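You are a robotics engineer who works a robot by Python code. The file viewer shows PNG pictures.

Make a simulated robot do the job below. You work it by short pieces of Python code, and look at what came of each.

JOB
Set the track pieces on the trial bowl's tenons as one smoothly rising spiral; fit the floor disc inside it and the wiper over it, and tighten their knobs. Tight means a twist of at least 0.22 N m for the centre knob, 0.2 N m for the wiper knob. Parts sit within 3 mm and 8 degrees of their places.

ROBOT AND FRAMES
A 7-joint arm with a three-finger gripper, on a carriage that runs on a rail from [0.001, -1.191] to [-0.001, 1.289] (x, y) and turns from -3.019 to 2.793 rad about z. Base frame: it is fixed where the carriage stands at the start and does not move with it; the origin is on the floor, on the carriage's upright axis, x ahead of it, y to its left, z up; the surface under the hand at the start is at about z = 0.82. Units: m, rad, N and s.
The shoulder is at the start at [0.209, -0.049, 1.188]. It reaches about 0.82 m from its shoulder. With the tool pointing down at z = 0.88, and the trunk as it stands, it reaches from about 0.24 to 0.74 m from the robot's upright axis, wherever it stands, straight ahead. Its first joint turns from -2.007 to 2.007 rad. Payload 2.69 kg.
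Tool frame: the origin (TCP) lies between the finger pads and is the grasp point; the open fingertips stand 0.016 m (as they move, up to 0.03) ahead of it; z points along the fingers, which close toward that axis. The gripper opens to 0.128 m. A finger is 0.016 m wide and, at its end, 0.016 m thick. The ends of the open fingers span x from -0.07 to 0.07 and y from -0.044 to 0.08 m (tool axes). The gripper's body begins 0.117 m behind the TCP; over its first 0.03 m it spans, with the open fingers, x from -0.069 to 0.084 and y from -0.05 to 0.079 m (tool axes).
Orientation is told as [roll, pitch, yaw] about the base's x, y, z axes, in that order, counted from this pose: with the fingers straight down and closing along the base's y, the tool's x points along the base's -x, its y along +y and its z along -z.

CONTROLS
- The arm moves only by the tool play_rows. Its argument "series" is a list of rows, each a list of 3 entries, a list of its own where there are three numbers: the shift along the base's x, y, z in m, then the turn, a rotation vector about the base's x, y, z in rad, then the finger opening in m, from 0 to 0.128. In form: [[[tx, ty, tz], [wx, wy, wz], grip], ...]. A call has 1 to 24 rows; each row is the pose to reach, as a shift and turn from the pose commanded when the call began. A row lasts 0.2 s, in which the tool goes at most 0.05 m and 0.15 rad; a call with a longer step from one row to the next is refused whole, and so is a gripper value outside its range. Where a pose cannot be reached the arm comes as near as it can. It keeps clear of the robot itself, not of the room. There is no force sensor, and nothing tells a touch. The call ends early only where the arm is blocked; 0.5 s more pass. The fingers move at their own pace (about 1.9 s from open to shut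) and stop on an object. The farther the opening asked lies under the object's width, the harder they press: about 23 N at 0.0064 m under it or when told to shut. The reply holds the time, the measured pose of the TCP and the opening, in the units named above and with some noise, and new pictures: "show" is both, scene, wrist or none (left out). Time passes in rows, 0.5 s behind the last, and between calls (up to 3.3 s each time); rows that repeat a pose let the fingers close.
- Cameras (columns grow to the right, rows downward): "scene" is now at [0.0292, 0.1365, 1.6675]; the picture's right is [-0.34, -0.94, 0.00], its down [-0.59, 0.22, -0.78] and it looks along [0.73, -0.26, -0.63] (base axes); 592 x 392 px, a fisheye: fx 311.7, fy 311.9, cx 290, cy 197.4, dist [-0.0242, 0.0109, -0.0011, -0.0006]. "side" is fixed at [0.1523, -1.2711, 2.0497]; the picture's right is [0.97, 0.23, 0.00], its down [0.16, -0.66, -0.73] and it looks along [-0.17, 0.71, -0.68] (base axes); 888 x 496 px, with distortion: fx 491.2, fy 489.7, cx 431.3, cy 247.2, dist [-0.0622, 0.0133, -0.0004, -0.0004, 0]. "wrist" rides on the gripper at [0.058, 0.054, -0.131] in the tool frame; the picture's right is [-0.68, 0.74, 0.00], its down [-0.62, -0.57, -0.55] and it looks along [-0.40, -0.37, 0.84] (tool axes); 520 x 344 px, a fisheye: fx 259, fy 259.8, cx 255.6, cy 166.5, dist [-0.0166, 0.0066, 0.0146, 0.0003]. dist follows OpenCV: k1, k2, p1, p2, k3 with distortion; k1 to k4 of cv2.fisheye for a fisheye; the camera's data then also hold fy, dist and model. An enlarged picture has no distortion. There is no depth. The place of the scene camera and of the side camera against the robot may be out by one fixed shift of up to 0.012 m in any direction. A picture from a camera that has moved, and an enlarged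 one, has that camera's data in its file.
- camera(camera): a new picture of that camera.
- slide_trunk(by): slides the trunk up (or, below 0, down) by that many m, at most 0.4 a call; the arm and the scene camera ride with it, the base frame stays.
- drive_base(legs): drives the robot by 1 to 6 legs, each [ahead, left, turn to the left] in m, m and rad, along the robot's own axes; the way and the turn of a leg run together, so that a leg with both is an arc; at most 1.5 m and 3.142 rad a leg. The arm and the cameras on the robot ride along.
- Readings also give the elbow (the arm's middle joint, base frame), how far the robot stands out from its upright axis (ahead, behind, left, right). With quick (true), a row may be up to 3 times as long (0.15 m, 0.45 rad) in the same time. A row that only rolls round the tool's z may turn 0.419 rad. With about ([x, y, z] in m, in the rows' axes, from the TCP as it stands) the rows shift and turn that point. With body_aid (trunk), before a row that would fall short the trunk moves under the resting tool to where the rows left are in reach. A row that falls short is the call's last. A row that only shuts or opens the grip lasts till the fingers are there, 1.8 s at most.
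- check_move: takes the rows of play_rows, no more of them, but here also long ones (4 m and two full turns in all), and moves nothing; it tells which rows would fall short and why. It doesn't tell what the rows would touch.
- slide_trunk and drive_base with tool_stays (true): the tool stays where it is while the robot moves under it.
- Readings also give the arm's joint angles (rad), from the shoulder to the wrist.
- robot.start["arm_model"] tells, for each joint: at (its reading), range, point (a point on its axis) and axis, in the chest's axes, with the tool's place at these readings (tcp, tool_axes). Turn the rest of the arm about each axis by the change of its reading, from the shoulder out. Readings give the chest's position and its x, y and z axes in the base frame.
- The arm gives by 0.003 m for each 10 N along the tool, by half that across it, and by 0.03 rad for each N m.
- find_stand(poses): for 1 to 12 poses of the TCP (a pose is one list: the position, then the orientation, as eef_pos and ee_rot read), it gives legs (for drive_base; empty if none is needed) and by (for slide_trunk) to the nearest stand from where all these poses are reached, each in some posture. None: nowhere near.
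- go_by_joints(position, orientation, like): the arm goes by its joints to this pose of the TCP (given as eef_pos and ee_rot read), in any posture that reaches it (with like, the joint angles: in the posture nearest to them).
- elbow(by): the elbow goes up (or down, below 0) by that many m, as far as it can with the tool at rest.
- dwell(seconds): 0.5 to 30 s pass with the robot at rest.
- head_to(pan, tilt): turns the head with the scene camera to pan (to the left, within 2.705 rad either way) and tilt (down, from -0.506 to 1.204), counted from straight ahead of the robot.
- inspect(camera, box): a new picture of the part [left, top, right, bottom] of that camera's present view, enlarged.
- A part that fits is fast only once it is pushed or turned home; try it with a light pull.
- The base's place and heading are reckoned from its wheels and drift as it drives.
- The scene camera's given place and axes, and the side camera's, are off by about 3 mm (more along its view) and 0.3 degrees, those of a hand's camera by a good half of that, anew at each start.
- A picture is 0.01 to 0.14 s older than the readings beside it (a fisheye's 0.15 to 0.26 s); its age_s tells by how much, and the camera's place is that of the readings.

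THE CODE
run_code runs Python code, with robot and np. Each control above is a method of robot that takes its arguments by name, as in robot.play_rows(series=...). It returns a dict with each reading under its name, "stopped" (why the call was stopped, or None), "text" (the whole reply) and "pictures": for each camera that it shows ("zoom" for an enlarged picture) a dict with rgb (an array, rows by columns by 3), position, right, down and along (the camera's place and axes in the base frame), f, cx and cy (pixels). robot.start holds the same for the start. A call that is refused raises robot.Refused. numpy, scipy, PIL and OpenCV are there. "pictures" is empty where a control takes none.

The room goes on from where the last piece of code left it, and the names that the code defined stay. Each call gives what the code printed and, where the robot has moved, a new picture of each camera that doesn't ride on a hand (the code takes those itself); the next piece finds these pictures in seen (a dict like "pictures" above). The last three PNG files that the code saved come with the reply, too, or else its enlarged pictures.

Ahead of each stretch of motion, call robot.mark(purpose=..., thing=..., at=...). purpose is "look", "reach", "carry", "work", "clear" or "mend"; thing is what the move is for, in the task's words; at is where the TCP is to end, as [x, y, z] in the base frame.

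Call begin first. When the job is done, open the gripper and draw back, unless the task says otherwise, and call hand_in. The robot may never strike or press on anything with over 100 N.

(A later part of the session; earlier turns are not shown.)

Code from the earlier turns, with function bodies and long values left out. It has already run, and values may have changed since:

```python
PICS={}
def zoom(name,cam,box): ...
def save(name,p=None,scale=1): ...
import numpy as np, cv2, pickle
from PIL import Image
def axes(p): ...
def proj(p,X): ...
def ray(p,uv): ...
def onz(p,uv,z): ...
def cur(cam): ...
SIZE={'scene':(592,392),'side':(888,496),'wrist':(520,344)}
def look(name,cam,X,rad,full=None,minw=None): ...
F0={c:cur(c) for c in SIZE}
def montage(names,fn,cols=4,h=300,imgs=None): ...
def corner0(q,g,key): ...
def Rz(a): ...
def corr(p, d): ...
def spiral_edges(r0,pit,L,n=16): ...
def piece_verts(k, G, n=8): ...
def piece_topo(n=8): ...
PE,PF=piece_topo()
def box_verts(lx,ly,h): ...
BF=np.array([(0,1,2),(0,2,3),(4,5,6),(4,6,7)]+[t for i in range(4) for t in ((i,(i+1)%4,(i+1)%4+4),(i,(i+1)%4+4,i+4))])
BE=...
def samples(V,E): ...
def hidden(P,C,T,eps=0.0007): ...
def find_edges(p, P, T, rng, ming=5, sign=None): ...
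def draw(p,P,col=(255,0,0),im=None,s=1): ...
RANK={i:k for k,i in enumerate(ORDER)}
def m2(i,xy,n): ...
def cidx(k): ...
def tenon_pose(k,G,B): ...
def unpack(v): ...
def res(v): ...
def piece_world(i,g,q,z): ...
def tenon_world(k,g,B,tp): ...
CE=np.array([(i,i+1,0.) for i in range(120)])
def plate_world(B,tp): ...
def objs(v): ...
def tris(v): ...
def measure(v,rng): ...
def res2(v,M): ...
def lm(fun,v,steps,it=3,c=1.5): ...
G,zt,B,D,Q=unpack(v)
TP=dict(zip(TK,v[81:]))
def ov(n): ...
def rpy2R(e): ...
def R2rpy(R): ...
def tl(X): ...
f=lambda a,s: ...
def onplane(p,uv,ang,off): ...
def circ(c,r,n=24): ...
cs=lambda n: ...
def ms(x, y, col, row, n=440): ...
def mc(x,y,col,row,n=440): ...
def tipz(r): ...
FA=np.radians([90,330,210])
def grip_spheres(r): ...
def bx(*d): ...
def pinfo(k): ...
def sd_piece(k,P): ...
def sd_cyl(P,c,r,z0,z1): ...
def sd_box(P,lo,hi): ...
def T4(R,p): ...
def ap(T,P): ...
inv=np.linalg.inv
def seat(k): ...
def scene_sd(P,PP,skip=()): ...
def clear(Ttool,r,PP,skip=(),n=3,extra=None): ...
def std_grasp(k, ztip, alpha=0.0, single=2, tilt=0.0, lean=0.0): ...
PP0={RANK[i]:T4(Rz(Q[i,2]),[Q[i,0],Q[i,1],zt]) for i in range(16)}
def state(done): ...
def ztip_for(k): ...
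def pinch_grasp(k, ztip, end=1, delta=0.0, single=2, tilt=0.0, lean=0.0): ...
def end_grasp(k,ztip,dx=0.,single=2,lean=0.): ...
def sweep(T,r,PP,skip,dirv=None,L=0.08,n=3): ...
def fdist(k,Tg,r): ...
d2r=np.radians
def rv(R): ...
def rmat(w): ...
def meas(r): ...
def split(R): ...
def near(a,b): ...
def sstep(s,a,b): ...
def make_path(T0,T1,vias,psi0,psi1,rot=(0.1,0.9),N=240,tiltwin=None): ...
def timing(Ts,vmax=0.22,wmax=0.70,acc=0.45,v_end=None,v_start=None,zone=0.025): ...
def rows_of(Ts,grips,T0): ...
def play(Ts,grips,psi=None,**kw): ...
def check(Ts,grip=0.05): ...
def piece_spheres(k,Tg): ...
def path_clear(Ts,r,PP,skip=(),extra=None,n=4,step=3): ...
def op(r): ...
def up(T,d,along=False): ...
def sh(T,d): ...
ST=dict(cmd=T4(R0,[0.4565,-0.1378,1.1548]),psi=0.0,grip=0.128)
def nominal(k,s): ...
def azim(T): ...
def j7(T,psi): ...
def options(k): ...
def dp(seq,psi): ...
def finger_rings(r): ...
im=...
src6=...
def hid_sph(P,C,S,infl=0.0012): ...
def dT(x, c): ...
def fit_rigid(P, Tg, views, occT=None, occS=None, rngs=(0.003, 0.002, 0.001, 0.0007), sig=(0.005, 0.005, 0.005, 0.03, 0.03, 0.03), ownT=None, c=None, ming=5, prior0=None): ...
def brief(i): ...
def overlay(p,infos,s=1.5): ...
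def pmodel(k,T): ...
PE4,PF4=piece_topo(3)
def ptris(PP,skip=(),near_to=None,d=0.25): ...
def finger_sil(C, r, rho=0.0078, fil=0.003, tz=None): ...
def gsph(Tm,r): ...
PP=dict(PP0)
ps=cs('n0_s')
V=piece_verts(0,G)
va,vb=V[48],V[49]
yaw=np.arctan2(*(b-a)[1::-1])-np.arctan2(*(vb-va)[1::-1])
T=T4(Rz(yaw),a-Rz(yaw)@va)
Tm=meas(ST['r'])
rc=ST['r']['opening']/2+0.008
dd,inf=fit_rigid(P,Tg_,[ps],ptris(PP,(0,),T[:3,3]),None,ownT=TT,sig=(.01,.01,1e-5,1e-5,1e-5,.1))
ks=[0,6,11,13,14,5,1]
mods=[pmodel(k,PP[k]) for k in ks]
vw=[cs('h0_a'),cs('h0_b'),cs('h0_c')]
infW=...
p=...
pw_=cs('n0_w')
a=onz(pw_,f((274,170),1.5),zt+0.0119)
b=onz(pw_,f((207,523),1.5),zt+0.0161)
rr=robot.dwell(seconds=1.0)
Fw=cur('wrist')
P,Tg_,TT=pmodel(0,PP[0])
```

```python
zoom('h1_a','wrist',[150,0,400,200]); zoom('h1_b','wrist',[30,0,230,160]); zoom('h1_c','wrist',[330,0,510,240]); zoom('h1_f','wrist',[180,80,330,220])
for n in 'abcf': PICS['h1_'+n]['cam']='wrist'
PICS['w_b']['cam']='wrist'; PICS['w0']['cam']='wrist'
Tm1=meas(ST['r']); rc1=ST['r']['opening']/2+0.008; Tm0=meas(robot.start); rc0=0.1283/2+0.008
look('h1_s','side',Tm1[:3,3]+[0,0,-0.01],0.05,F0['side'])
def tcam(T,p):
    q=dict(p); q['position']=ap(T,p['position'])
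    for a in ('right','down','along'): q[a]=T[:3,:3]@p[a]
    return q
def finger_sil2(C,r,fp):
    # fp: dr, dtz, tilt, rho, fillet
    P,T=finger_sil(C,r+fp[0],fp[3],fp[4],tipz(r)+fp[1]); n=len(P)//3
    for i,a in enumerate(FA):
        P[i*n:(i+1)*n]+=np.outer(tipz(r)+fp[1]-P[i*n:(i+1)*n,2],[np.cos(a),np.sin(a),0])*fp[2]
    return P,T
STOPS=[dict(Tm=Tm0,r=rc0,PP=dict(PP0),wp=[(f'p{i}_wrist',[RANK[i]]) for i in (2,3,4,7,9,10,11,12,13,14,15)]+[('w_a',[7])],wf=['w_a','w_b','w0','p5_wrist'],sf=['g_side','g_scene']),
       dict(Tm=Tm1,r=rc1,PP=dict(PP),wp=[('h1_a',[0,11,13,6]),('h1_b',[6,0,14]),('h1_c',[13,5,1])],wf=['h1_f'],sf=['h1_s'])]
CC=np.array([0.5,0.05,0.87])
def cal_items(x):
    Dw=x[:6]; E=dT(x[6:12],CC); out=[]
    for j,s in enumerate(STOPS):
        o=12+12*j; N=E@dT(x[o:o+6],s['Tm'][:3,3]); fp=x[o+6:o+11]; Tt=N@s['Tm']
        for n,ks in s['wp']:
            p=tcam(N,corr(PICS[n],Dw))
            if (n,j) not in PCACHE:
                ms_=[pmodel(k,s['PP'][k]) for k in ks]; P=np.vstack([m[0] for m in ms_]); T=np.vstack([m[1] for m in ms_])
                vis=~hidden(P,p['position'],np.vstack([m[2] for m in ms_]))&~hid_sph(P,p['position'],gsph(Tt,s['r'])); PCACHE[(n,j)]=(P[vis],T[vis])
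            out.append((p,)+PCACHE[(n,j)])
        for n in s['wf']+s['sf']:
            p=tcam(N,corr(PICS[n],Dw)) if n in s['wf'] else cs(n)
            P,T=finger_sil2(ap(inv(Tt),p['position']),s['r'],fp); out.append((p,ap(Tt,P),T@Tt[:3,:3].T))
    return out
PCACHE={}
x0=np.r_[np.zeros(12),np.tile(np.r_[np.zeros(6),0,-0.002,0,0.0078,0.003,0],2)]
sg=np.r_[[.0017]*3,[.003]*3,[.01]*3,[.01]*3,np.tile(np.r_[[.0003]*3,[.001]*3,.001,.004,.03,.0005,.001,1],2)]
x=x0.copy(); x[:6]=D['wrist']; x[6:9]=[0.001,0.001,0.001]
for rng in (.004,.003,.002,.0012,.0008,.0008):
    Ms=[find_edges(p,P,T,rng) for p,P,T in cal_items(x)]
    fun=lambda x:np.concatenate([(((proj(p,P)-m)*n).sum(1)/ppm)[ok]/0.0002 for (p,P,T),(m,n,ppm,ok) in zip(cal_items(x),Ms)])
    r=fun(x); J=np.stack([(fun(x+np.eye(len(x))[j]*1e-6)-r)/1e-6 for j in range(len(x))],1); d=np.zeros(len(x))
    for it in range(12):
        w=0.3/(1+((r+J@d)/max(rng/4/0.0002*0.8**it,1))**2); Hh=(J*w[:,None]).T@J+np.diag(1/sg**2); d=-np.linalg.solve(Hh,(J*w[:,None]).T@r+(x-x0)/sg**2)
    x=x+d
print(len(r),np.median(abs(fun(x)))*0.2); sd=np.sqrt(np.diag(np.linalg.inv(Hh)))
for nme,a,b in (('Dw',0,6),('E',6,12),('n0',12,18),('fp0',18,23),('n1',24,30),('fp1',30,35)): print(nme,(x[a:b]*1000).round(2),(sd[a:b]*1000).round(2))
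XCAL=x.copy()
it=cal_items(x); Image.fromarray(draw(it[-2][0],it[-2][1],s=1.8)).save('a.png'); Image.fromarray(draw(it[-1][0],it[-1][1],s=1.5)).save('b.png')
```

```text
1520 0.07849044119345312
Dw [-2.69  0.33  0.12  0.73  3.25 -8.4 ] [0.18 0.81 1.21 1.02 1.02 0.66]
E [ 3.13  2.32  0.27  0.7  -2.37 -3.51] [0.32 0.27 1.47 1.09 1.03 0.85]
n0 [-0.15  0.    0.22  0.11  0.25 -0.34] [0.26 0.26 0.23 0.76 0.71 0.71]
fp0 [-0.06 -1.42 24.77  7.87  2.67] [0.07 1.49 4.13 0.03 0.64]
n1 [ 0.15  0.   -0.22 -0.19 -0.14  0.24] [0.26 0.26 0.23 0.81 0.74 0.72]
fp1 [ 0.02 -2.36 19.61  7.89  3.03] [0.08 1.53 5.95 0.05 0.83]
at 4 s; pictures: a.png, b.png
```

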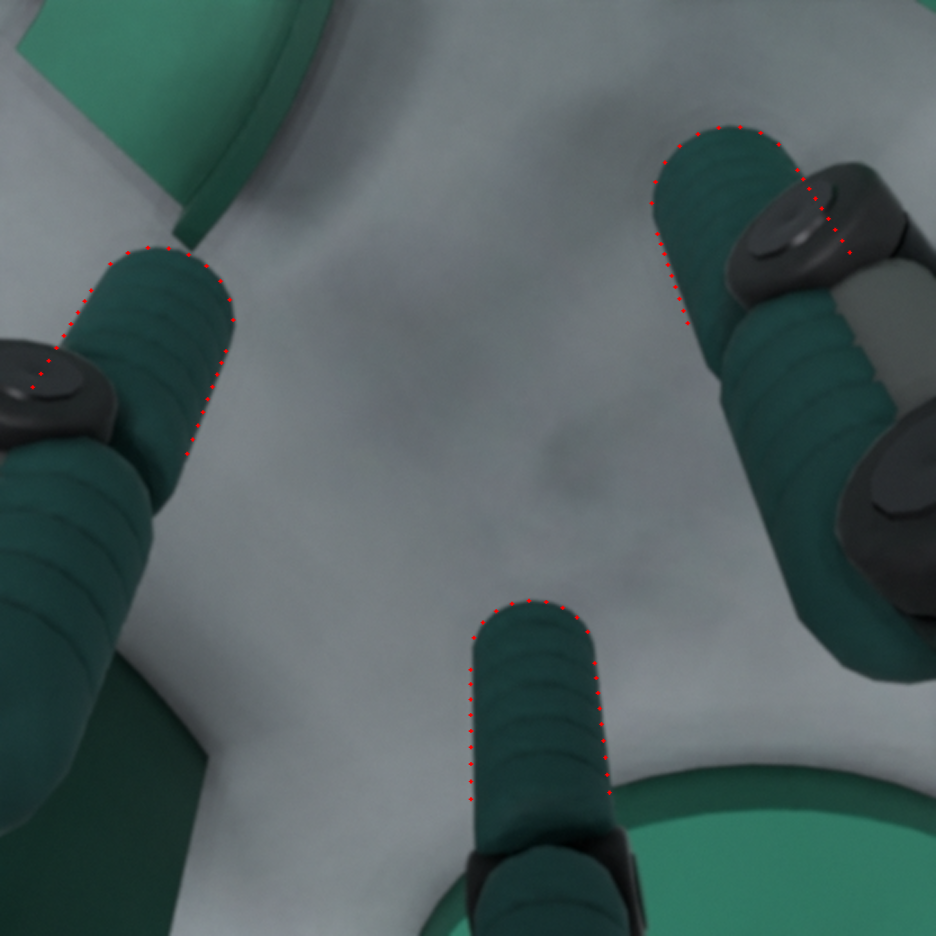

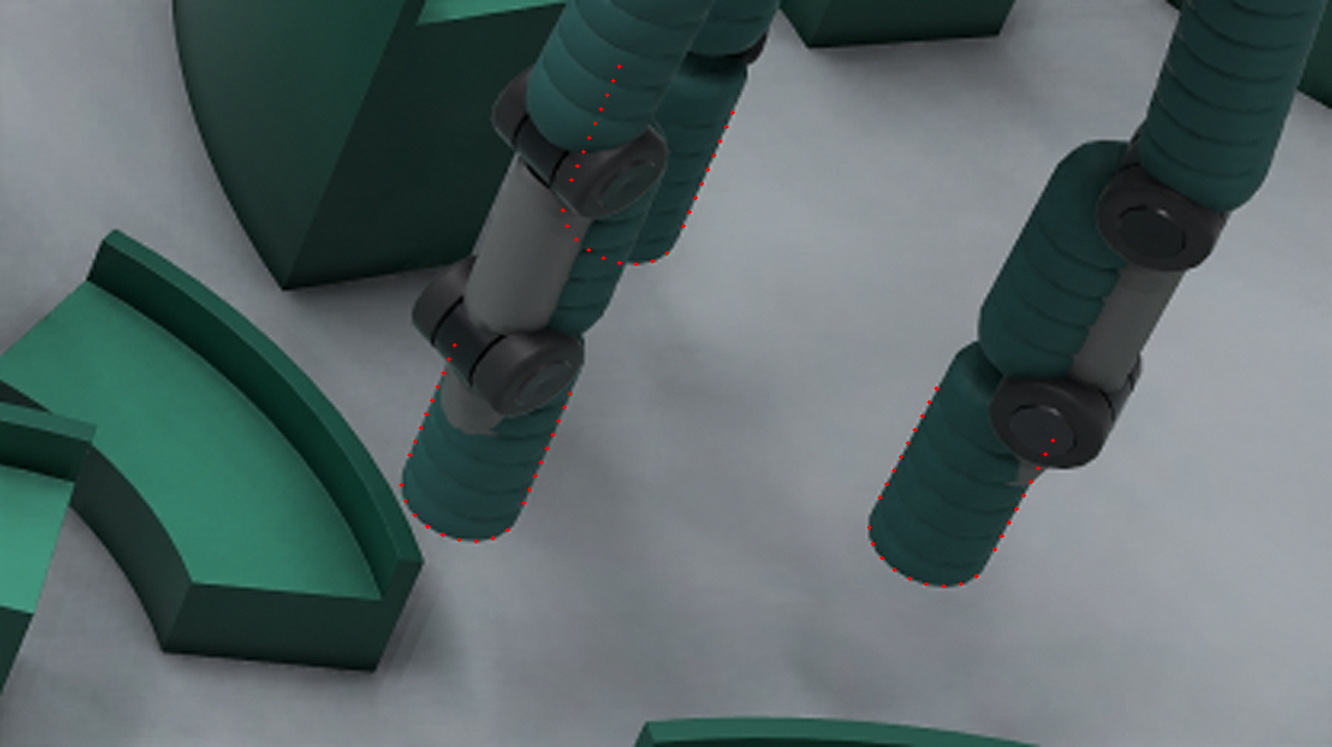

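```python
E=dT(XCAL[6:12],CC); Dw=XCAL[:6].copy()
def tipz(r): return 0.0279-0.066+np.sqrt(0.066**2-(r-0.0315)**2)+0.0009*((r-0.0315)/0.04)**2
_rows_of=rows_of
def rows_of(Ts,grips,T0): return _rows_of([inv(E)@T for T in Ts],grips,inv(E)@T0)
_meas=meas
def meas(r): return E@_meas(r)
def cs(n):
    p=PICS[n]
    return tcam(E,corr(p,Dw)) if p['cam']=='wrist' else corr(p,D[p['cam']])
def sync(): ST['cmd']=meas(ST['r'])
def look(name,cam,X,rad,full=None):
    full=full or cur(cam)
    X=np.asarray(X,float)
    pts=X+rad*np.array([[1,0,0],[-1,0,0],[0,1,0],[0,-1,0],[.7,.7,0],[-.7,.7,0],[.7,-.7,0],[-.7,-.7,0],[0,0,.6],[0,0,-.6]])
    uv=proj(full,pts); lo=uv.min(0); hi=uv.max(0); W,H=SIZE[cam]
    lo=np.maximum(lo,0); hi=np.minimum(hi,[W,H])
    if (hi-lo).min()<6: return None
    p=zoom(name,cam,[int(lo[0]),int(lo[1]),int(np.ceil(hi[0])),int(np.ceil(hi[1]))]); p['cam']=cam
    return p
sync()
for al in (-6,-3,0,3):
    Tg,r=std_grasp(0,0.003,d2r(al),1); print(al,sweep(PP[0]@Tg,r+0.005,PP,(0,)),fdist(0,Tg,r))
Tg,r=std_grasp(0,0.003,0,1); Tp=PP[0]@Tg
print(ST['cmd'][:3,3],Tp[:3,3])
Ts,_=make_path(ST['cmd'],Tp,[ST['cmd'][:3,3]+[-0.02,0.004,0.002],Tp[:3,3]+[0,0,0.042],Tp[:3,3]+[0,0,0.025]],ST['psi'],ST['psi'],rot=(0,0.5))
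print(path_clear(Ts,r+0.005,PP))
```

```text
-6 [(-0.9, 'p6'), (0.1, 'p11'), (2.9, 'table')] [ 0.   0.1  0.  13.7]
-3 [(0.6, 'p6'), (0.9, 'p11'), (2.9, 'table')] [ 0.1  0.1  0.  13.9]
0 [(2.0, 'p6'), (2.9, 'table'), (3.4, 'p11')] [ 0.1  0.1  0.  14.1]
3 [(2.9, 'table'), (3.4, 'p6'), (6.4, 'p11')] [ 0.1  0.1  0.  14.3]
[ 0.5819 -0.1729  0.8878] [ 0.531  -0.1639  0.8518]
[(2.0, 'p6', 1.0), (2.6, 'p11', 0.45), (2.9, 'table', 1.0), (3.7, 'p0', 1.0)]
at 4 s; pictures: none, as the robot has not moved
```

```python
Tg,r=std_grasp(0,0.003,d2r(2),1); Tp=PP[0]@Tg
print('place',sweep(seat(0)@Tg,r+0.004,PP,(0,('t',0))))
Ts,_=make_path(ST['cmd'],Tp,[ST['cmd'][:3,3]+[-0.02,0.0,0.002],Tp[:3,3]+[0.001,-0.002,0.042],Tp[:3,3]+[0,0,0.025]],ST['psi'],ST['psi'],rot=(0,0.5))
print(path_clear(Ts,r+0.0045,PP))
rows,u=timing(Ts,vmax=0.1,acc=0.25,v_end=0.04)
robot.mark(purpose='reach',thing='track piece 1 (lowest)',at=Tp[:3,3].tolist())
rr=play(rows+[rows[-1]],[op(r+0.0045)]*len(rows)+[op(r)-0.009])
def inhand(k,Tguess,nm='ih',rngs=(0.003,0.002,0.001,0.0007),sig=(.004,.004,.003,.03,.03,.05),Fw=None):
    Tm=meas(ST['r']); rc=ST['r']['opening']/2+0.008
    Fw=Fw or cur('wrist'); look(nm,'wrist',ap(Tguess,[0,0,pinfo(k)[2]*0.6]),0.045,Fw)
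    P,Tg_,TT=pmodel(k,Tguess); p=cs(nm)
    dd,inf=fit_rigid(P,Tg_,[p],ptris(PP,(k,),Tguess[:3,3],0.12),gsph(Tm,rc),ownT=TT,sig=sig,rngs=rngs)
    return dd@Tguess,inf,p
Tn,inf,p=inhand(0,PP[0]); print(brief(inf)); print('expected opening',op(r))
Image.fromarray(overlay(p,[inf])).save('a.png')
look('s','side',Tp[:3,3]+[0,0,-0.01],0.05,F0['side']); save('s')
```

```text
place [(2.3, 't9'), (2.6, 't8'), (2.9, 'plate')]
[(2.9, 'table', 1.0), (3.3, 'p0', 1.0), (3.3, 'p6', 0.97), (4.8, 'p11', 0.45)]
t 6.5 rows 9 err mm [-0.25 -0.23  0.06] mrad [4.4 1.  1.4] open 0.0396 q [0.283, 0.08, 0.935, 1.972, -0.065, 0.276, -0.548] chest 1.2085
vis 51 good 45 med 0.05 x [-0.64, -0.28, -0.05, 0.04, -2.95, 1.81] sd [0.24, 0.21, 0.62, 15.04, 12.95, 4.63]
expected opening 0.040501348555067644
at 7 s; pictures: scene, side, a.png, s.png
```

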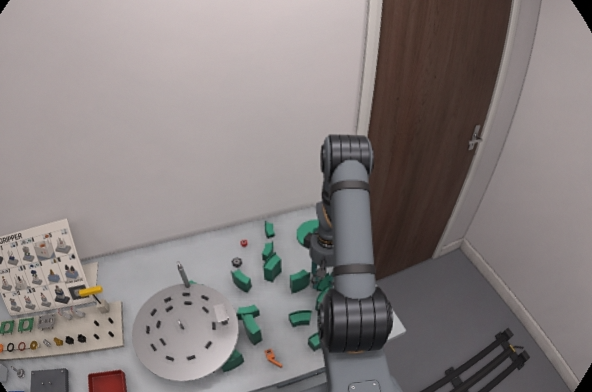

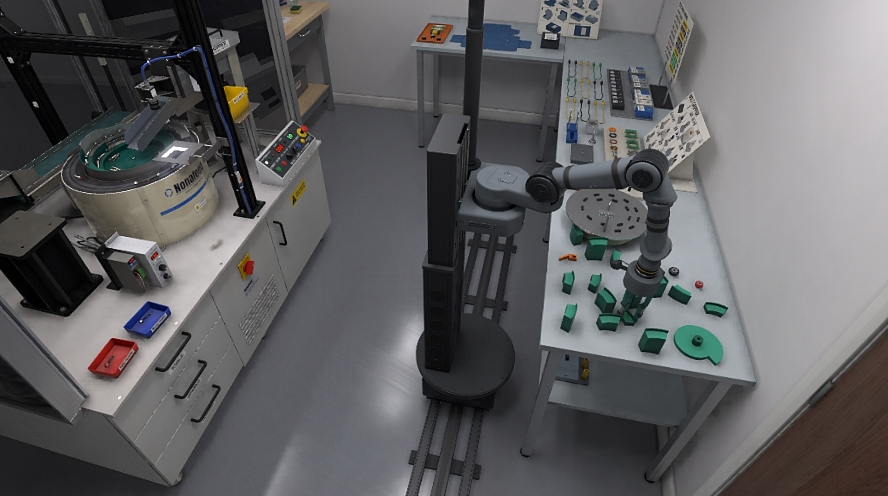

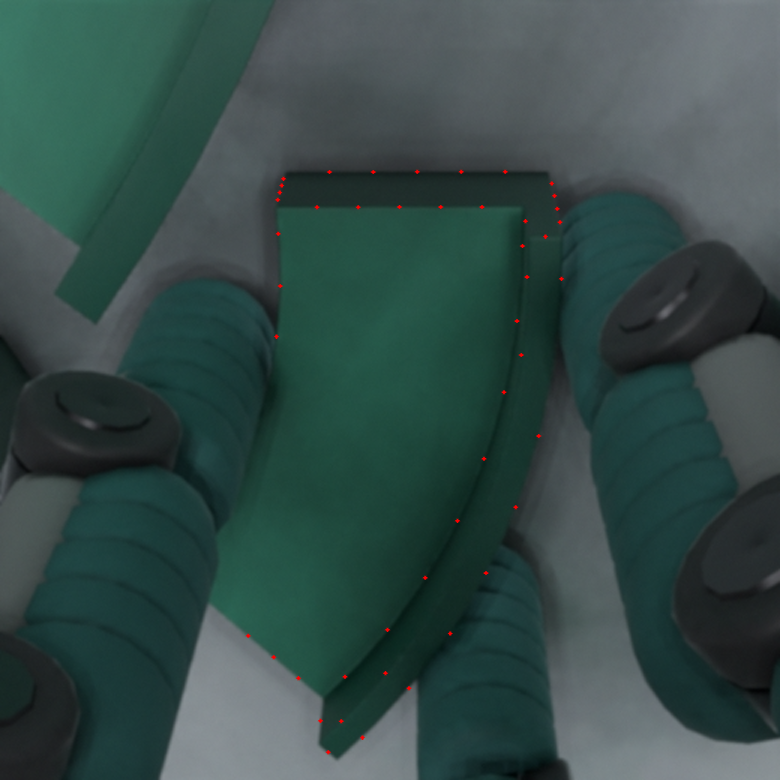

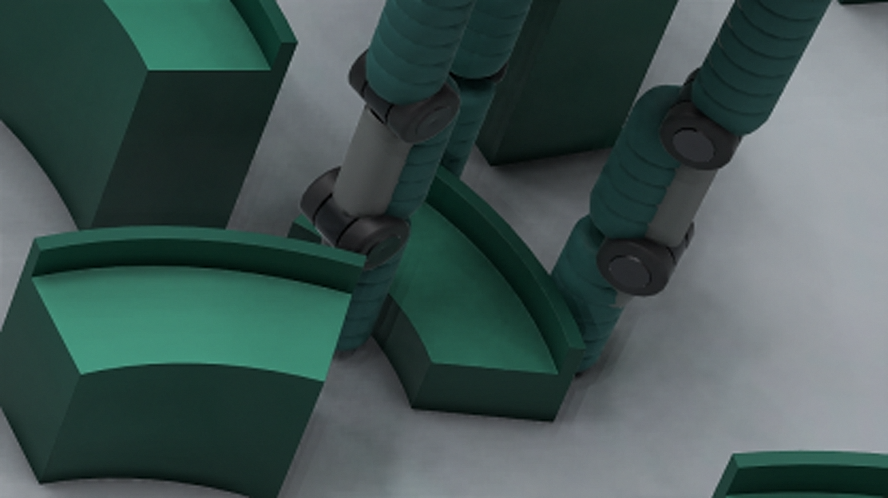

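```python
def piece_topo2(n=8):
    E_=[]
    for i in range(n):
        for j in range(6):
            for u in (.25,.75): E_.append((i*6+j,(i+1)*6+j,u))
    for o in (0,n*6):
        for j,m in enumerate([9,7,1,2,8,7]):
            for u in (np.arange(m)+1)/(m+1): E_.append((o+j,o+(j+1)%6,u))
    return np.array(E_)
PE=piece_topo2(16)
PF16=piece_topo(16)[1]
def pmodel(k,T):
    V=ap(T,piece_verts(k,G,16)); P,Tg=samples(V,PE); return P,Tg,ap(T,piece_verts(k,G,8))[PF]
DONE=[]
def bowl_model():
    Ps=[];Ts_=[];tr=[]
    for k in range(16):
        if k in DONE: continue
        V=tenon_world(k,G,B,TP); P,T=samples(V,BE); Ps.append(P);Ts_.append(T);tr.append(V[BF])
    P,T=samples(plate_world(B,TP),CE); Ps.append(P);Ts_.append(T)
    return np.vstack(Ps),np.vstack(Ts_),(np.vstack(tr) if tr else np.zeros((0,3,3)))
def fixed_tris():
    c=B[:3]; L=[]
    for lo,hi in (([-0.054,-0.137,0.074],[0.001,-0.103,0.088]),([-0.048,-0.137,0],[-0.028,-0.117,0.077]),([-.005,-.005,0],[.005,.005,.051]),([.132,-.0465,0],[.15,-.0285,.117])):
        lo=np.array(lo);hi=np.array(hi); V=box_verts(*(hi-lo))+[(lo[0]+hi[0])/2,(lo[1]+hi[1])/2,lo[2]]+c; L.append(V[BF])
    return np.vstack(L)
def hover_measure(k,Tgrip,show=True):
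    # gives the piece's pose and the tool's pose in the bowl's model frame
    Tm=meas(ST['r']); rc=ST['r']['opening']/2+0.008; Fw=cur('wrist')
    Tn,inf,p=inhand(k,Tm@inv(Tgrip),Fw=Fw)
    for j,bxx in enumerate(([90,0,290,190],[230,0,430,190],[90,120,290,310],[230,120,430,310])): zoom('bw%d'%j,'wrist',bxx)['cam']='wrist'
    vw=[cs('bw%d'%j) for j in range(4)]
    P,T,own=bowl_model()
    if len(DONE)>=9:
        ms_=[pmodel(j,PP[j]) for j in DONE]; P=np.vstack([P]+[m[0][::3] for m in ms_]); T=np.vstack([T]+[m[1][::3] for m in ms_])
    occ=np.vstack([ptris({j:PP[j] for j in DONE}),ap(Tn,piece_verts(k,G,3))[PF4],fixed_tris()])
    dB,infB=fit_rigid(P,T,vw,occ,gsph(Tm,rc),ownT=own if len(own) else None,c=seat(k)[:3,3],ming=10,sig=(.003,.003,.003,.01,.01,.01))
    print('piece',brief(inf)); print('bowl ',brief(infB))
    Tpc=inv(dB)@Tn; e=inv(seat(k))@Tpc
    print('piece in seat frame mm',(e[:3,3]*1000).round(2),'mrad',(rv(e[:3,:3])*1000).round(1))
    if show:
        montage(['ih']+['bw%d'%j for j in range(4)],'a.png',cols=3,h=480,imgs=[overlay(p,[inf],1)]+[overlay(q,[infB],1) for q in vw])
    return Tpc,inv(dB)@Tm
def carry_path(k,Tgrip,Tend,psi1,zs,lift=0.05,drop=0.05,rot=(0.15,0.85),extra_vias=None):
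    T0=ST['cmd']; p0=T0[:3,3]; p1=Tend[:3,3]
    off=ap(Tend@inv(Tgrip),[0,0,0])[2]-p1[2]; zc=zs-off
    vias=[p0+[0,0,lift],np.r_[p0[:2],zc]]+(extra_vias or [])+[np.r_[p1[:2],zc],p1+[0,0,min(drop,(zc-p1[2])*0.6)]]
    return make_path(T0,Tend,vias,ST['psi'],psi1,rot=rot)[0]
sync(); Tgrip=inv(Tn)@ST['cmd']
Tend=up(seat(0),0.012)@Tgrip
Ts=carry_path(0,Tgrip,Tend,d2r(89),1.02)
print(path_clear(Ts[8:],0.028,PP,(0,),piece_spheres(0,Tgrip),n=6))
rows,u=timing(Ts,v_end=0.05,zone=0.01,v_start=0.1,vmax=0.24); print(len(rows),check(rows))
```

```text
[(6.0, 't0', 1.0), (7.6, 'p11', 0.0), (9.6, 't9', 1.0), (11.2, 'p10', 0.04), (12.0, 'plate', 1.0), (12.6, 't8', 1.0)]
20 every row is in reach
at 7 s; pictures: scene, side
```

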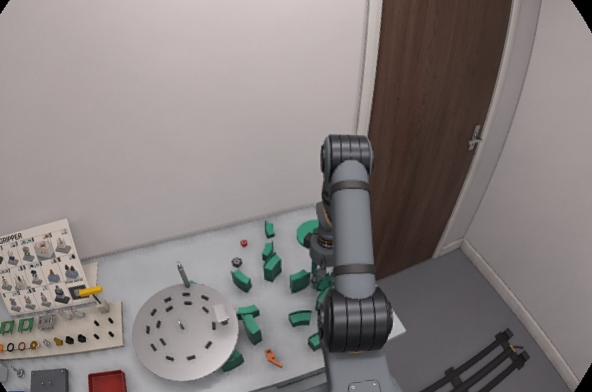

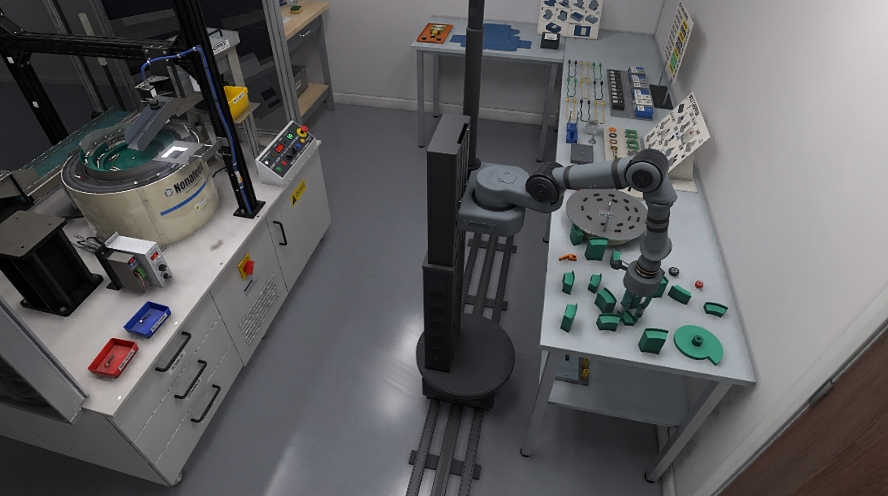

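```python
robot.mark(purpose='carry',thing='track piece 1 (lowest)',at=(seat(0)@Tgrip)[:3,3].tolist())
rr=play(rows,ST['grip'])
Tpc,Ttool=hover_measure(0,Tgrip)
look('s','side',seat(0)[:3,3]+[0,0,0.01],0.04,F0['side']); save('s')
```

```text
t 10.9 rows 20 err mm [3.33 0.45 0.14] mrad [-2.8 -4.2  0.6] open 0.0396 q [-0.433, -0.468, 0.716, 1.871, -0.173, 0.651, -0.86] chest 1.2085
piece vis 136 good 118 med 0.08 x [0.8, 1.42, -0.15, -2.65, -7.08, 0.59] sd [0.15, 0.16, 0.46, 9.28, 10.57, 3.01]
bowl  vis 326 good 249 med 0.10 x [4.18, -0.32, -2.41, -1.94, -2.48, 0.26] sd [0.07, 0.08, 0.13, 1.37, 1.18, 0.7]
piece in seat frame mm [ 1.77 -1.06 14.43] mrad [-6.4  6.9  0.9]
at 11 s; pictures: scene, side, a.png, s.png
```

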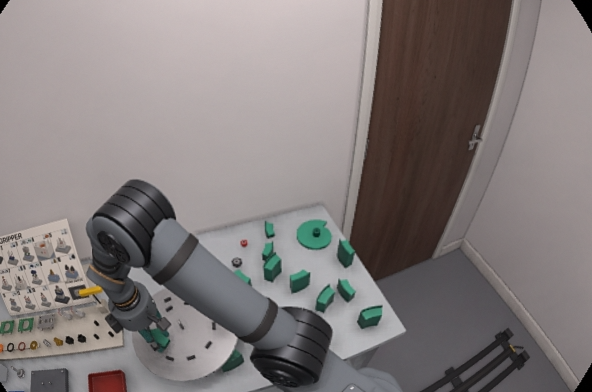

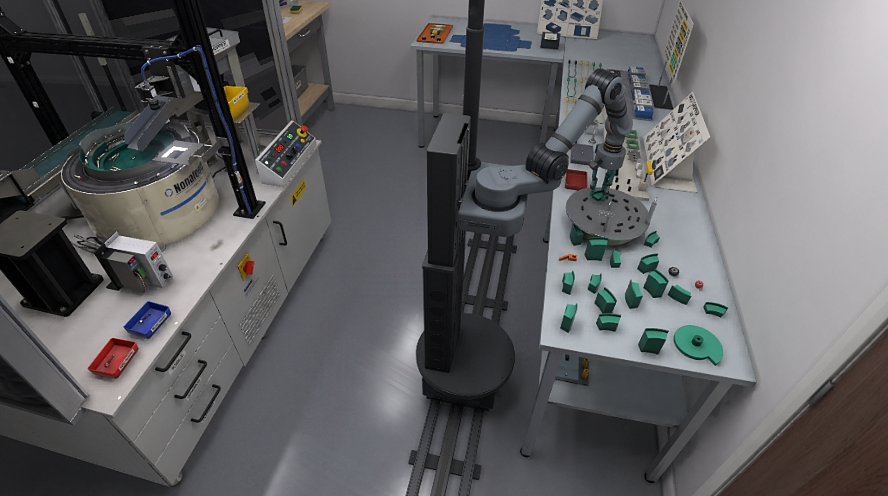

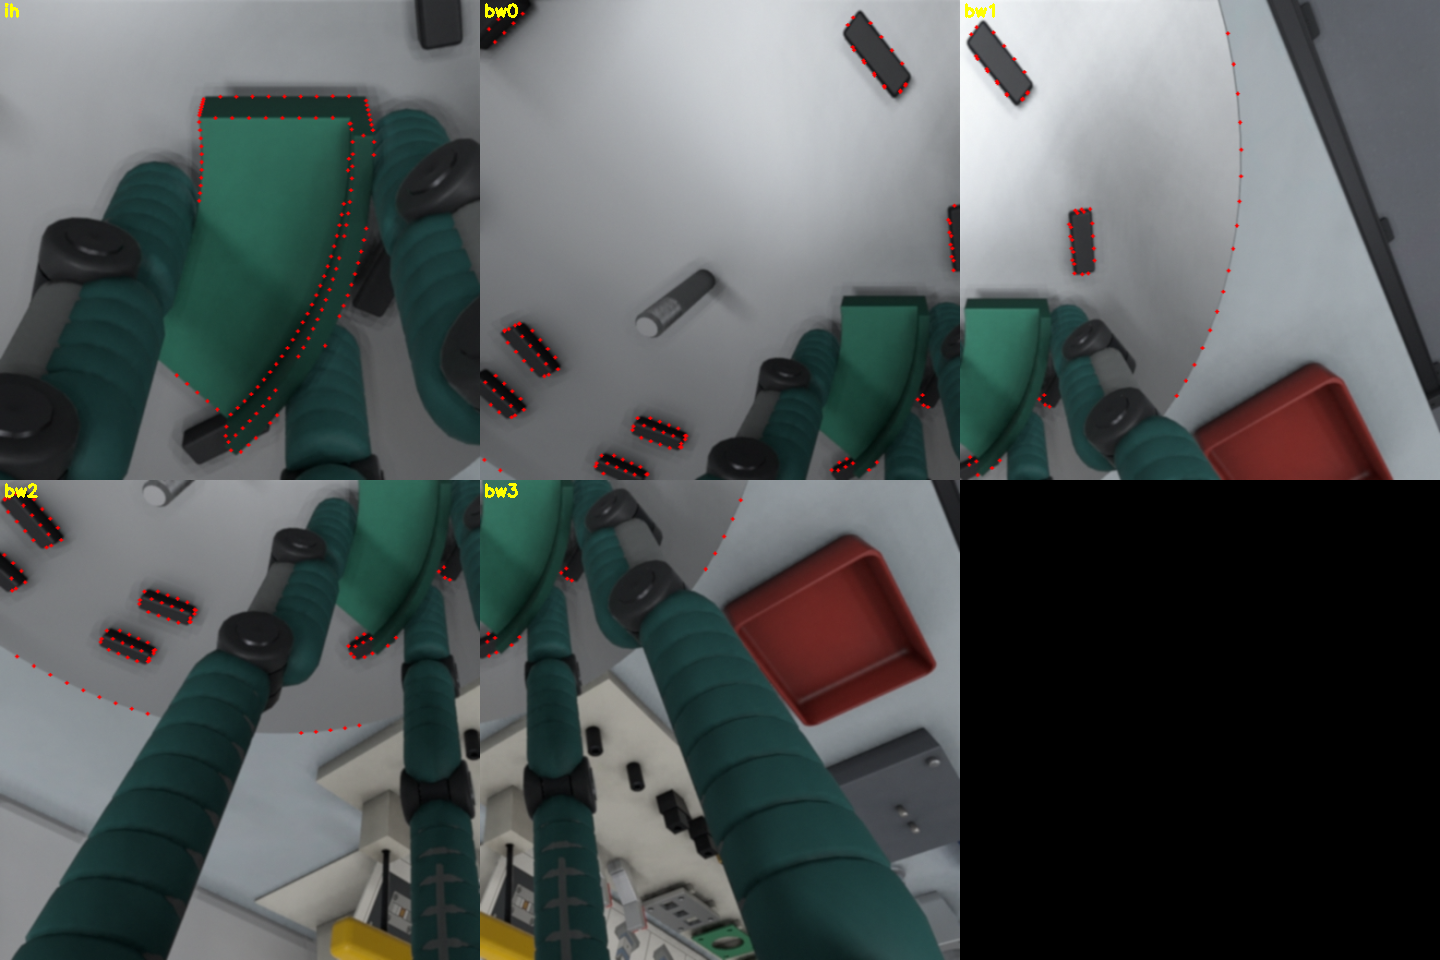

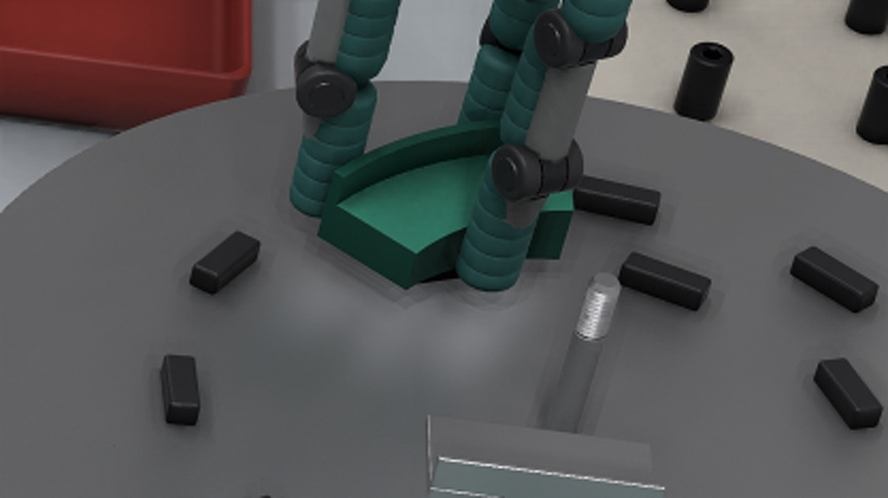

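```python
print(ST['r']['text']); print(PICS['s']['age_s'],PICS['ih']['age_s'])
p=cs('s'); Tm=meas(ST['r']); rc=ST['r']['opening']/2+0.008
P,T_,own=bowl_model()
dB,infB=fit_rigid(P,T_,[p],np.vstack([ap(Tpc,piece_verts(0,G,3))[PF4],fixed_tris()]),gsph(Ttool,rc),ownT=own,c=seat(0)[:3,3],ming=10,sig=(.001,.001,.001,.002,.002,.002))
print('side bowl',brief(infB))
P,T_,TT=pmodel(0,Tpc)
dd,inf=fit_rigid(P,T_,[p],None,gsph(Ttool,rc),ownT=TT,sig=(.003,.003,.003,.005,.005,.01)); print('side piece',brief(inf))
print('side view dir',ray(p,proj(p,Tpc[:3,3])))
Image.fromarray(overlay(p,[inf,infB],1.5)).save('a.png')
print('cmd',ST['cmd'][:3,3],'meas',Tm[:3,3],'vision',Ttool[:3,3])
print([ (r_[:3,3]*1000).round(1).tolist() for r_ in rows[-4:]])
```

```text
time_s: 10.9
eef_pos: [0.4316, 0.3519, 0.9422]
ee_rot: [0.003, 0.007, 1.599]
opening: 0.0396
joint angles: [-0.433, -0.468, 0.716, 1.871, -0.173, 0.651, -0.86]
elbow: [0.3372, 0.2337, 1.4]
joints allow a turn about the tool's z of: [4.189, -2.094]
trunk travel left (down, up): [-0.825, 0.165]
robot x, y, heading: [0.003, -0.0019, -0.001]
stands out: [0.49, 0.219, 1.499, 1.401]
chest position: [0.0005, 0.0005, 1.2085]
chest axes: [[1.0, 0.0, -0.0001], [0.0, 1.0, -0.0001], [0.0001, 0.0001, 1.0]]
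head pan, tilt: [-0.347, 0.684]
0.029 0.18
side bowl vis 154 good 133 med 0.07 x [0.05, 0.08, -0.04, -1.46, -0.34, -0.32] sd [0.15, 0.72, 0.5, 1.14, 0.96, 1.2]
side piece vis 143 good 130 med 0.06 x [0.45, -0.14, -2.16, -0.1, 3.84, -5.35] sd [0.37, 2.04, 1.41, 4.07, 3.65, 4.71]
side view dir [ 0.1432  0.8115 -0.5666]
cmd [0.4323 0.354  0.9424] meas [0.4356 0.3544 0.9425] vision [0.4315 0.3546 0.9449]
[[433.6, 346.7, 996.7], [432.4, 353.6, 965.2], [432.3, 353.9, 949.9], [432.3, 354.0, 942.4]]
at 11 s; pictures: a.png
```

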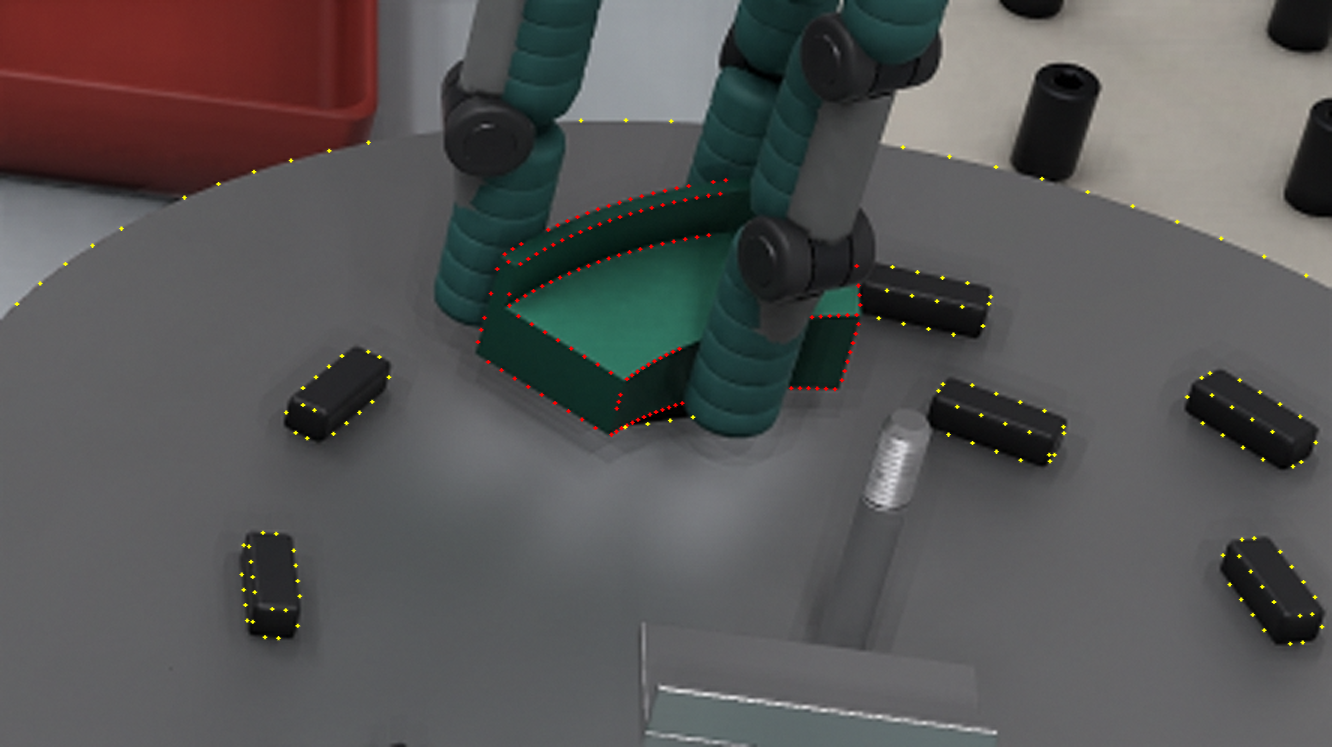

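```python
def camT(p): return T4(axes(p).T,p['position'])
for p,r_ in ((PICS['w0'],_meas(robot.start)),(PICS['h1_a'],Tm1),(PICS['ih'],_meas(ST['r']))):
    X=inv(r_)@camT(p); print(X[:3,3],rv(X[:3,:3]))
Tnow=Tpc.copy(); Tnow[:3,3]+=[0.0003,0.0,-0.0022]
e=inv(seat(0))@Tnow; print(e[:3,3]*1000)
# keep the tilt as it is, mend place and yaw
Tn0=T4(Rz(np.arctan2(Tnow[1,0],Tnow[0,0])-0.003),Tnow[:3,3])
Tt=up(Ttool,-0.0024); Tt[0,3]+=0.0003
Tgrip=inv(Tn0)@Tt; ST['cmd']=Tt
zs=[0.0095,0.007,0.005,0.003,0.001,-0.0005]
rows=[up(seat(0),z)@Tgrip for z in zs]
robot.mark(purpose='carry',thing='track piece 1 (lowest)',at=rows[-1][:3,3].tolist())
r0_=ST['r']; rr=play(rows,ST['grip']); print(np.array(rr['eef_pos'])-r0_['eef_pos'],rows[-1][:3,3]-Tt[:3,3])
Tpc,Ttool=hover_measure(0,Tgrip)
look('s','side',seat(0)[:3,3]+[0,0,0.01],0.04,F0['side']); 
Image.fromarray(draw(cs('s'),ap(seat(0),piece_verts(0,G,4)),s=1.5)).save('b.png')
```

```text
[ 0.057   0.0552 -0.1306] [-0.293  -0.6674  2.2365]
[ 0.0571  0.0554 -0.1321] [-0.294  -0.6671  2.2351]
[ 0.0568  0.055  -0.1302] [-0.2937 -0.67    2.233 ]
[ 1.6412 -1.3293 12.2294]
t 12.4 rows 6 err mm [ 2.59 -0.45  0.49] mrad [ 0.1 -5.4 -3.9] open 0.0396 q [-0.428, -0.473, 0.74, 1.885, -0.161, 0.604, -0.846] chest 1.2085
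[-0.0017 -0.0023 -0.0122] [-0.0005 -0.0021 -0.0127]
piece vis 142 good 121 med 0.08 x [0.63, -1.95, 0.55, -7.79, -6.03, 2.21] sd [0.16, 0.17, 0.49, 9.23, 10.78, 3.01]
bowl  vis 289 good 228 med 0.10 x [3.39, -2.12, -0.77, -2.04, -2.91, -0.87] sd [0.07, 0.08, 0.12, 1.32, 1.17, 0.75]
piece in seat frame mm [-0.38  0.11  1.34] mrad [-5.3  8.7 -0.8]
at 12 s; pictures: scene, side, a.png, b.png
```

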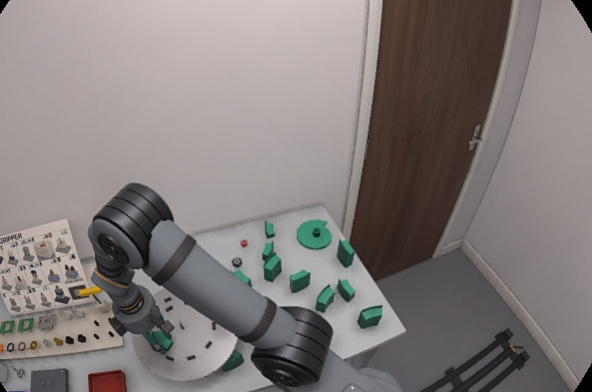

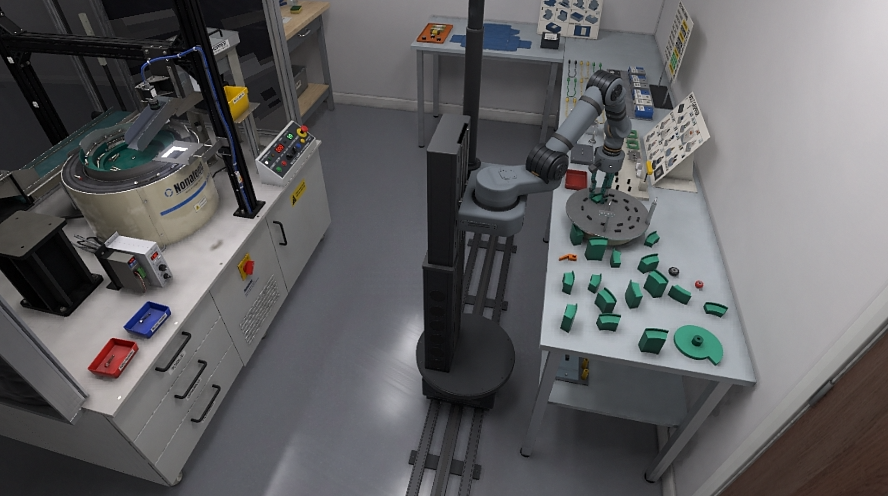

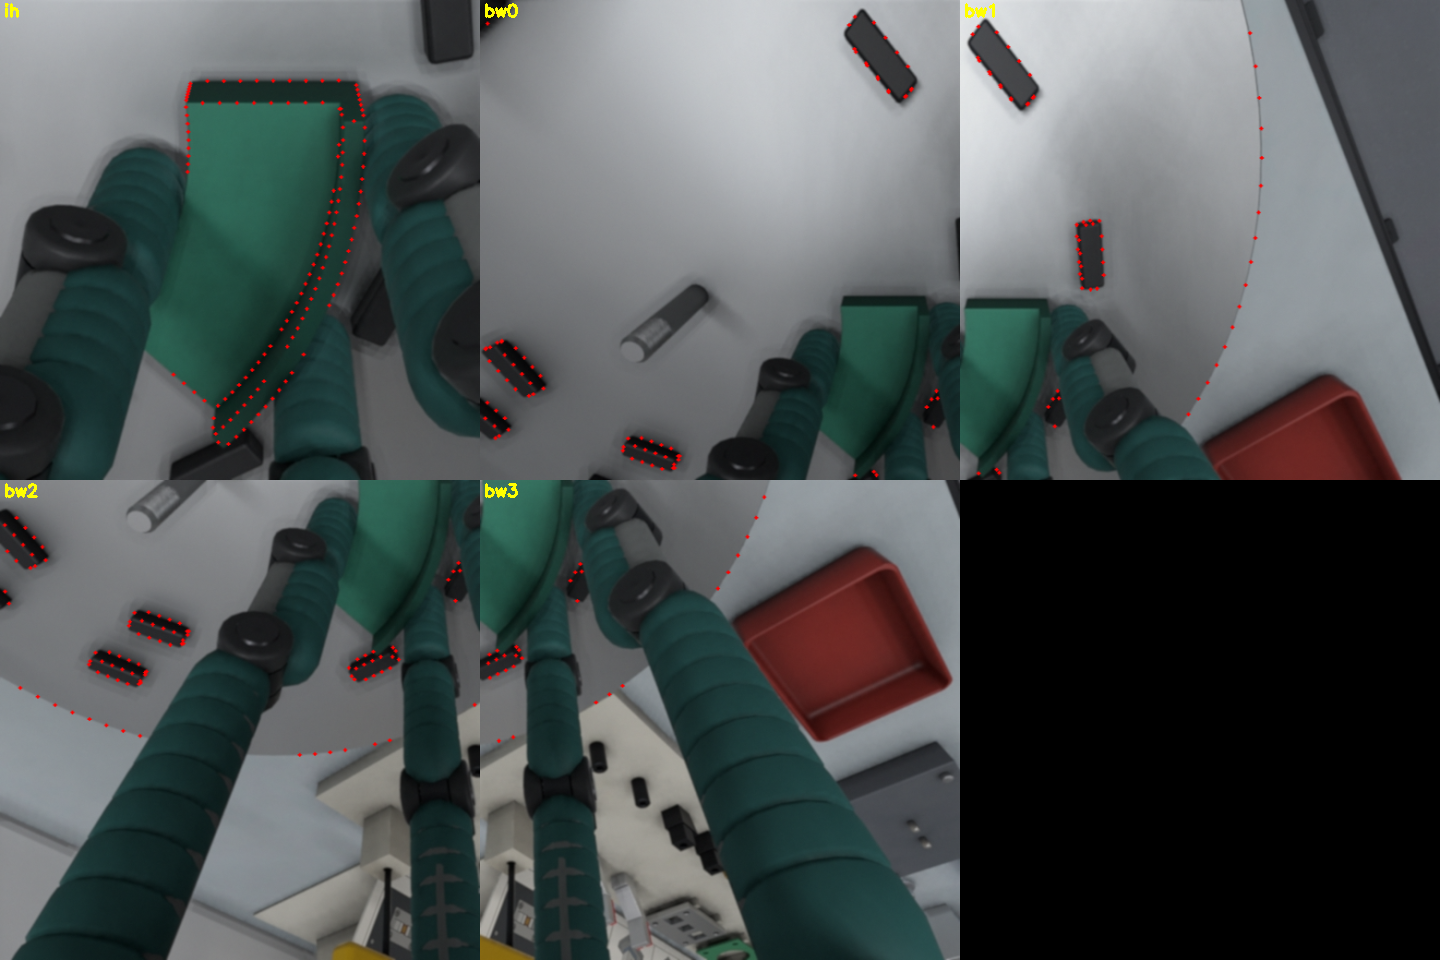

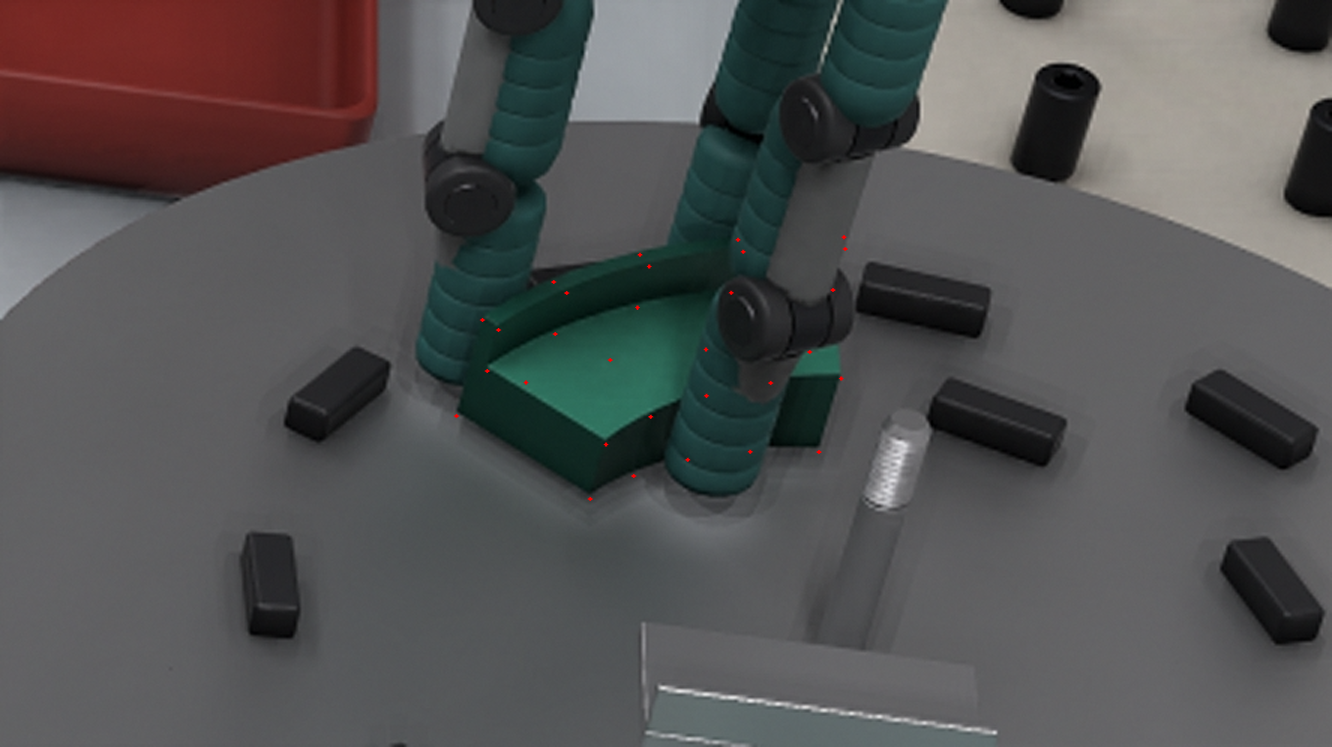

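```python
def side_piece(k,Tg,Ttool,show='b.png'):
    look('s','side',seat(k)[:3,3]+[0,0,pinfo(k)[2]*0.6],0.04,F0['side']); p=cs('s')
    P,T_,TT=pmodel(k,Tg); S=None if Ttool is None else gsph(Ttool,ST['r']['opening']/2+0.008)
    dd,inf=fit_rigid(P,T_,[p],np.vstack([ptris({j:PP[j] for j in DONE if j!=k}),fixed_tris()]),S,ownT=TT,sig=(.001,.0003,.003,.02,.02,.02),rngs=(.002,.001,.0007))
    e=inv(seat(k))@dd@Tg; print('side:',brief(inf),'\n   in seat mm',(e[:3,3]*1000).round(2),'mrad',(rv(e[:3,:3])*1000).round(1))
    if show: Image.fromarray(overlay(p,[inf],1.5)).save(show)
    return dd@Tg
side_piece(0,seat(0),Ttool)
rows=[up(ST['cmd'],-z) for z in (0.0015,0.0027,0.003)]
robot.mark(purpose='work',thing='track piece 1 (lowest), press onto its tenon',at=rows[-1][:3,3].tolist())
r0_=ST['r']; rr=play(rows,ST['grip']); print(np.array(rr['eef_pos'])-r0_['eef_pos'])
Tpc,Ttool=hover_measure(0,Tgrip,show=False)
side_piece(0,seat(0),Ttool)
```

```text
side: vis 143 good 125 med 0.03 x [-0.25, 0.01, 0.81, -0.92, -2.26, -3.02] sd [0.12, 0.3, 0.22, 6.53, 5.52, 6.47] 
   in seat mm [0.1  0.2  0.81] mrad [-1.6  1.8 -3. ]
t 13.1 rows 3 err mm [2.2  0.85 2.39] mrad [ 0.1 -5.4 -3.9] open 0.0396 q [-0.428, -0.471, 0.747, 1.883, -0.159, 0.6, -0.846] chest 1.2086
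[-0.0004  0.0013 -0.0011]
piece vis 137 good 121 med 0.08 x [0.15, -0.88, -0.29, -3.38, -4.31, 2.53] sd [0.16, 0.17, 0.47, 9.12, 10.8, 2.99]
bowl  vis 273 good 222 med 0.10 x [2.46, 0.22, -0.35, -0.54, -1.61, -0.72] sd [0.07, 0.08, 0.12, 1.3, 1.16, 0.74]
piece in seat frame mm [-0.32  0.04 -1.01] mrad [-6.2  5.9 -0.6]
side: vis 142 good 124 med 0.03 x [-0.15, 0.01, -0.6, -0.38, -1.45, -2.45] sd [0.12, 0.3, 0.22, 6.51, 5.56, 6.45] 
   in seat mm [ 0.06  0.12 -0.6 ] mrad [-1.1  1.  -2.4]
at 13 s; pictures: scene, side, b.png
```

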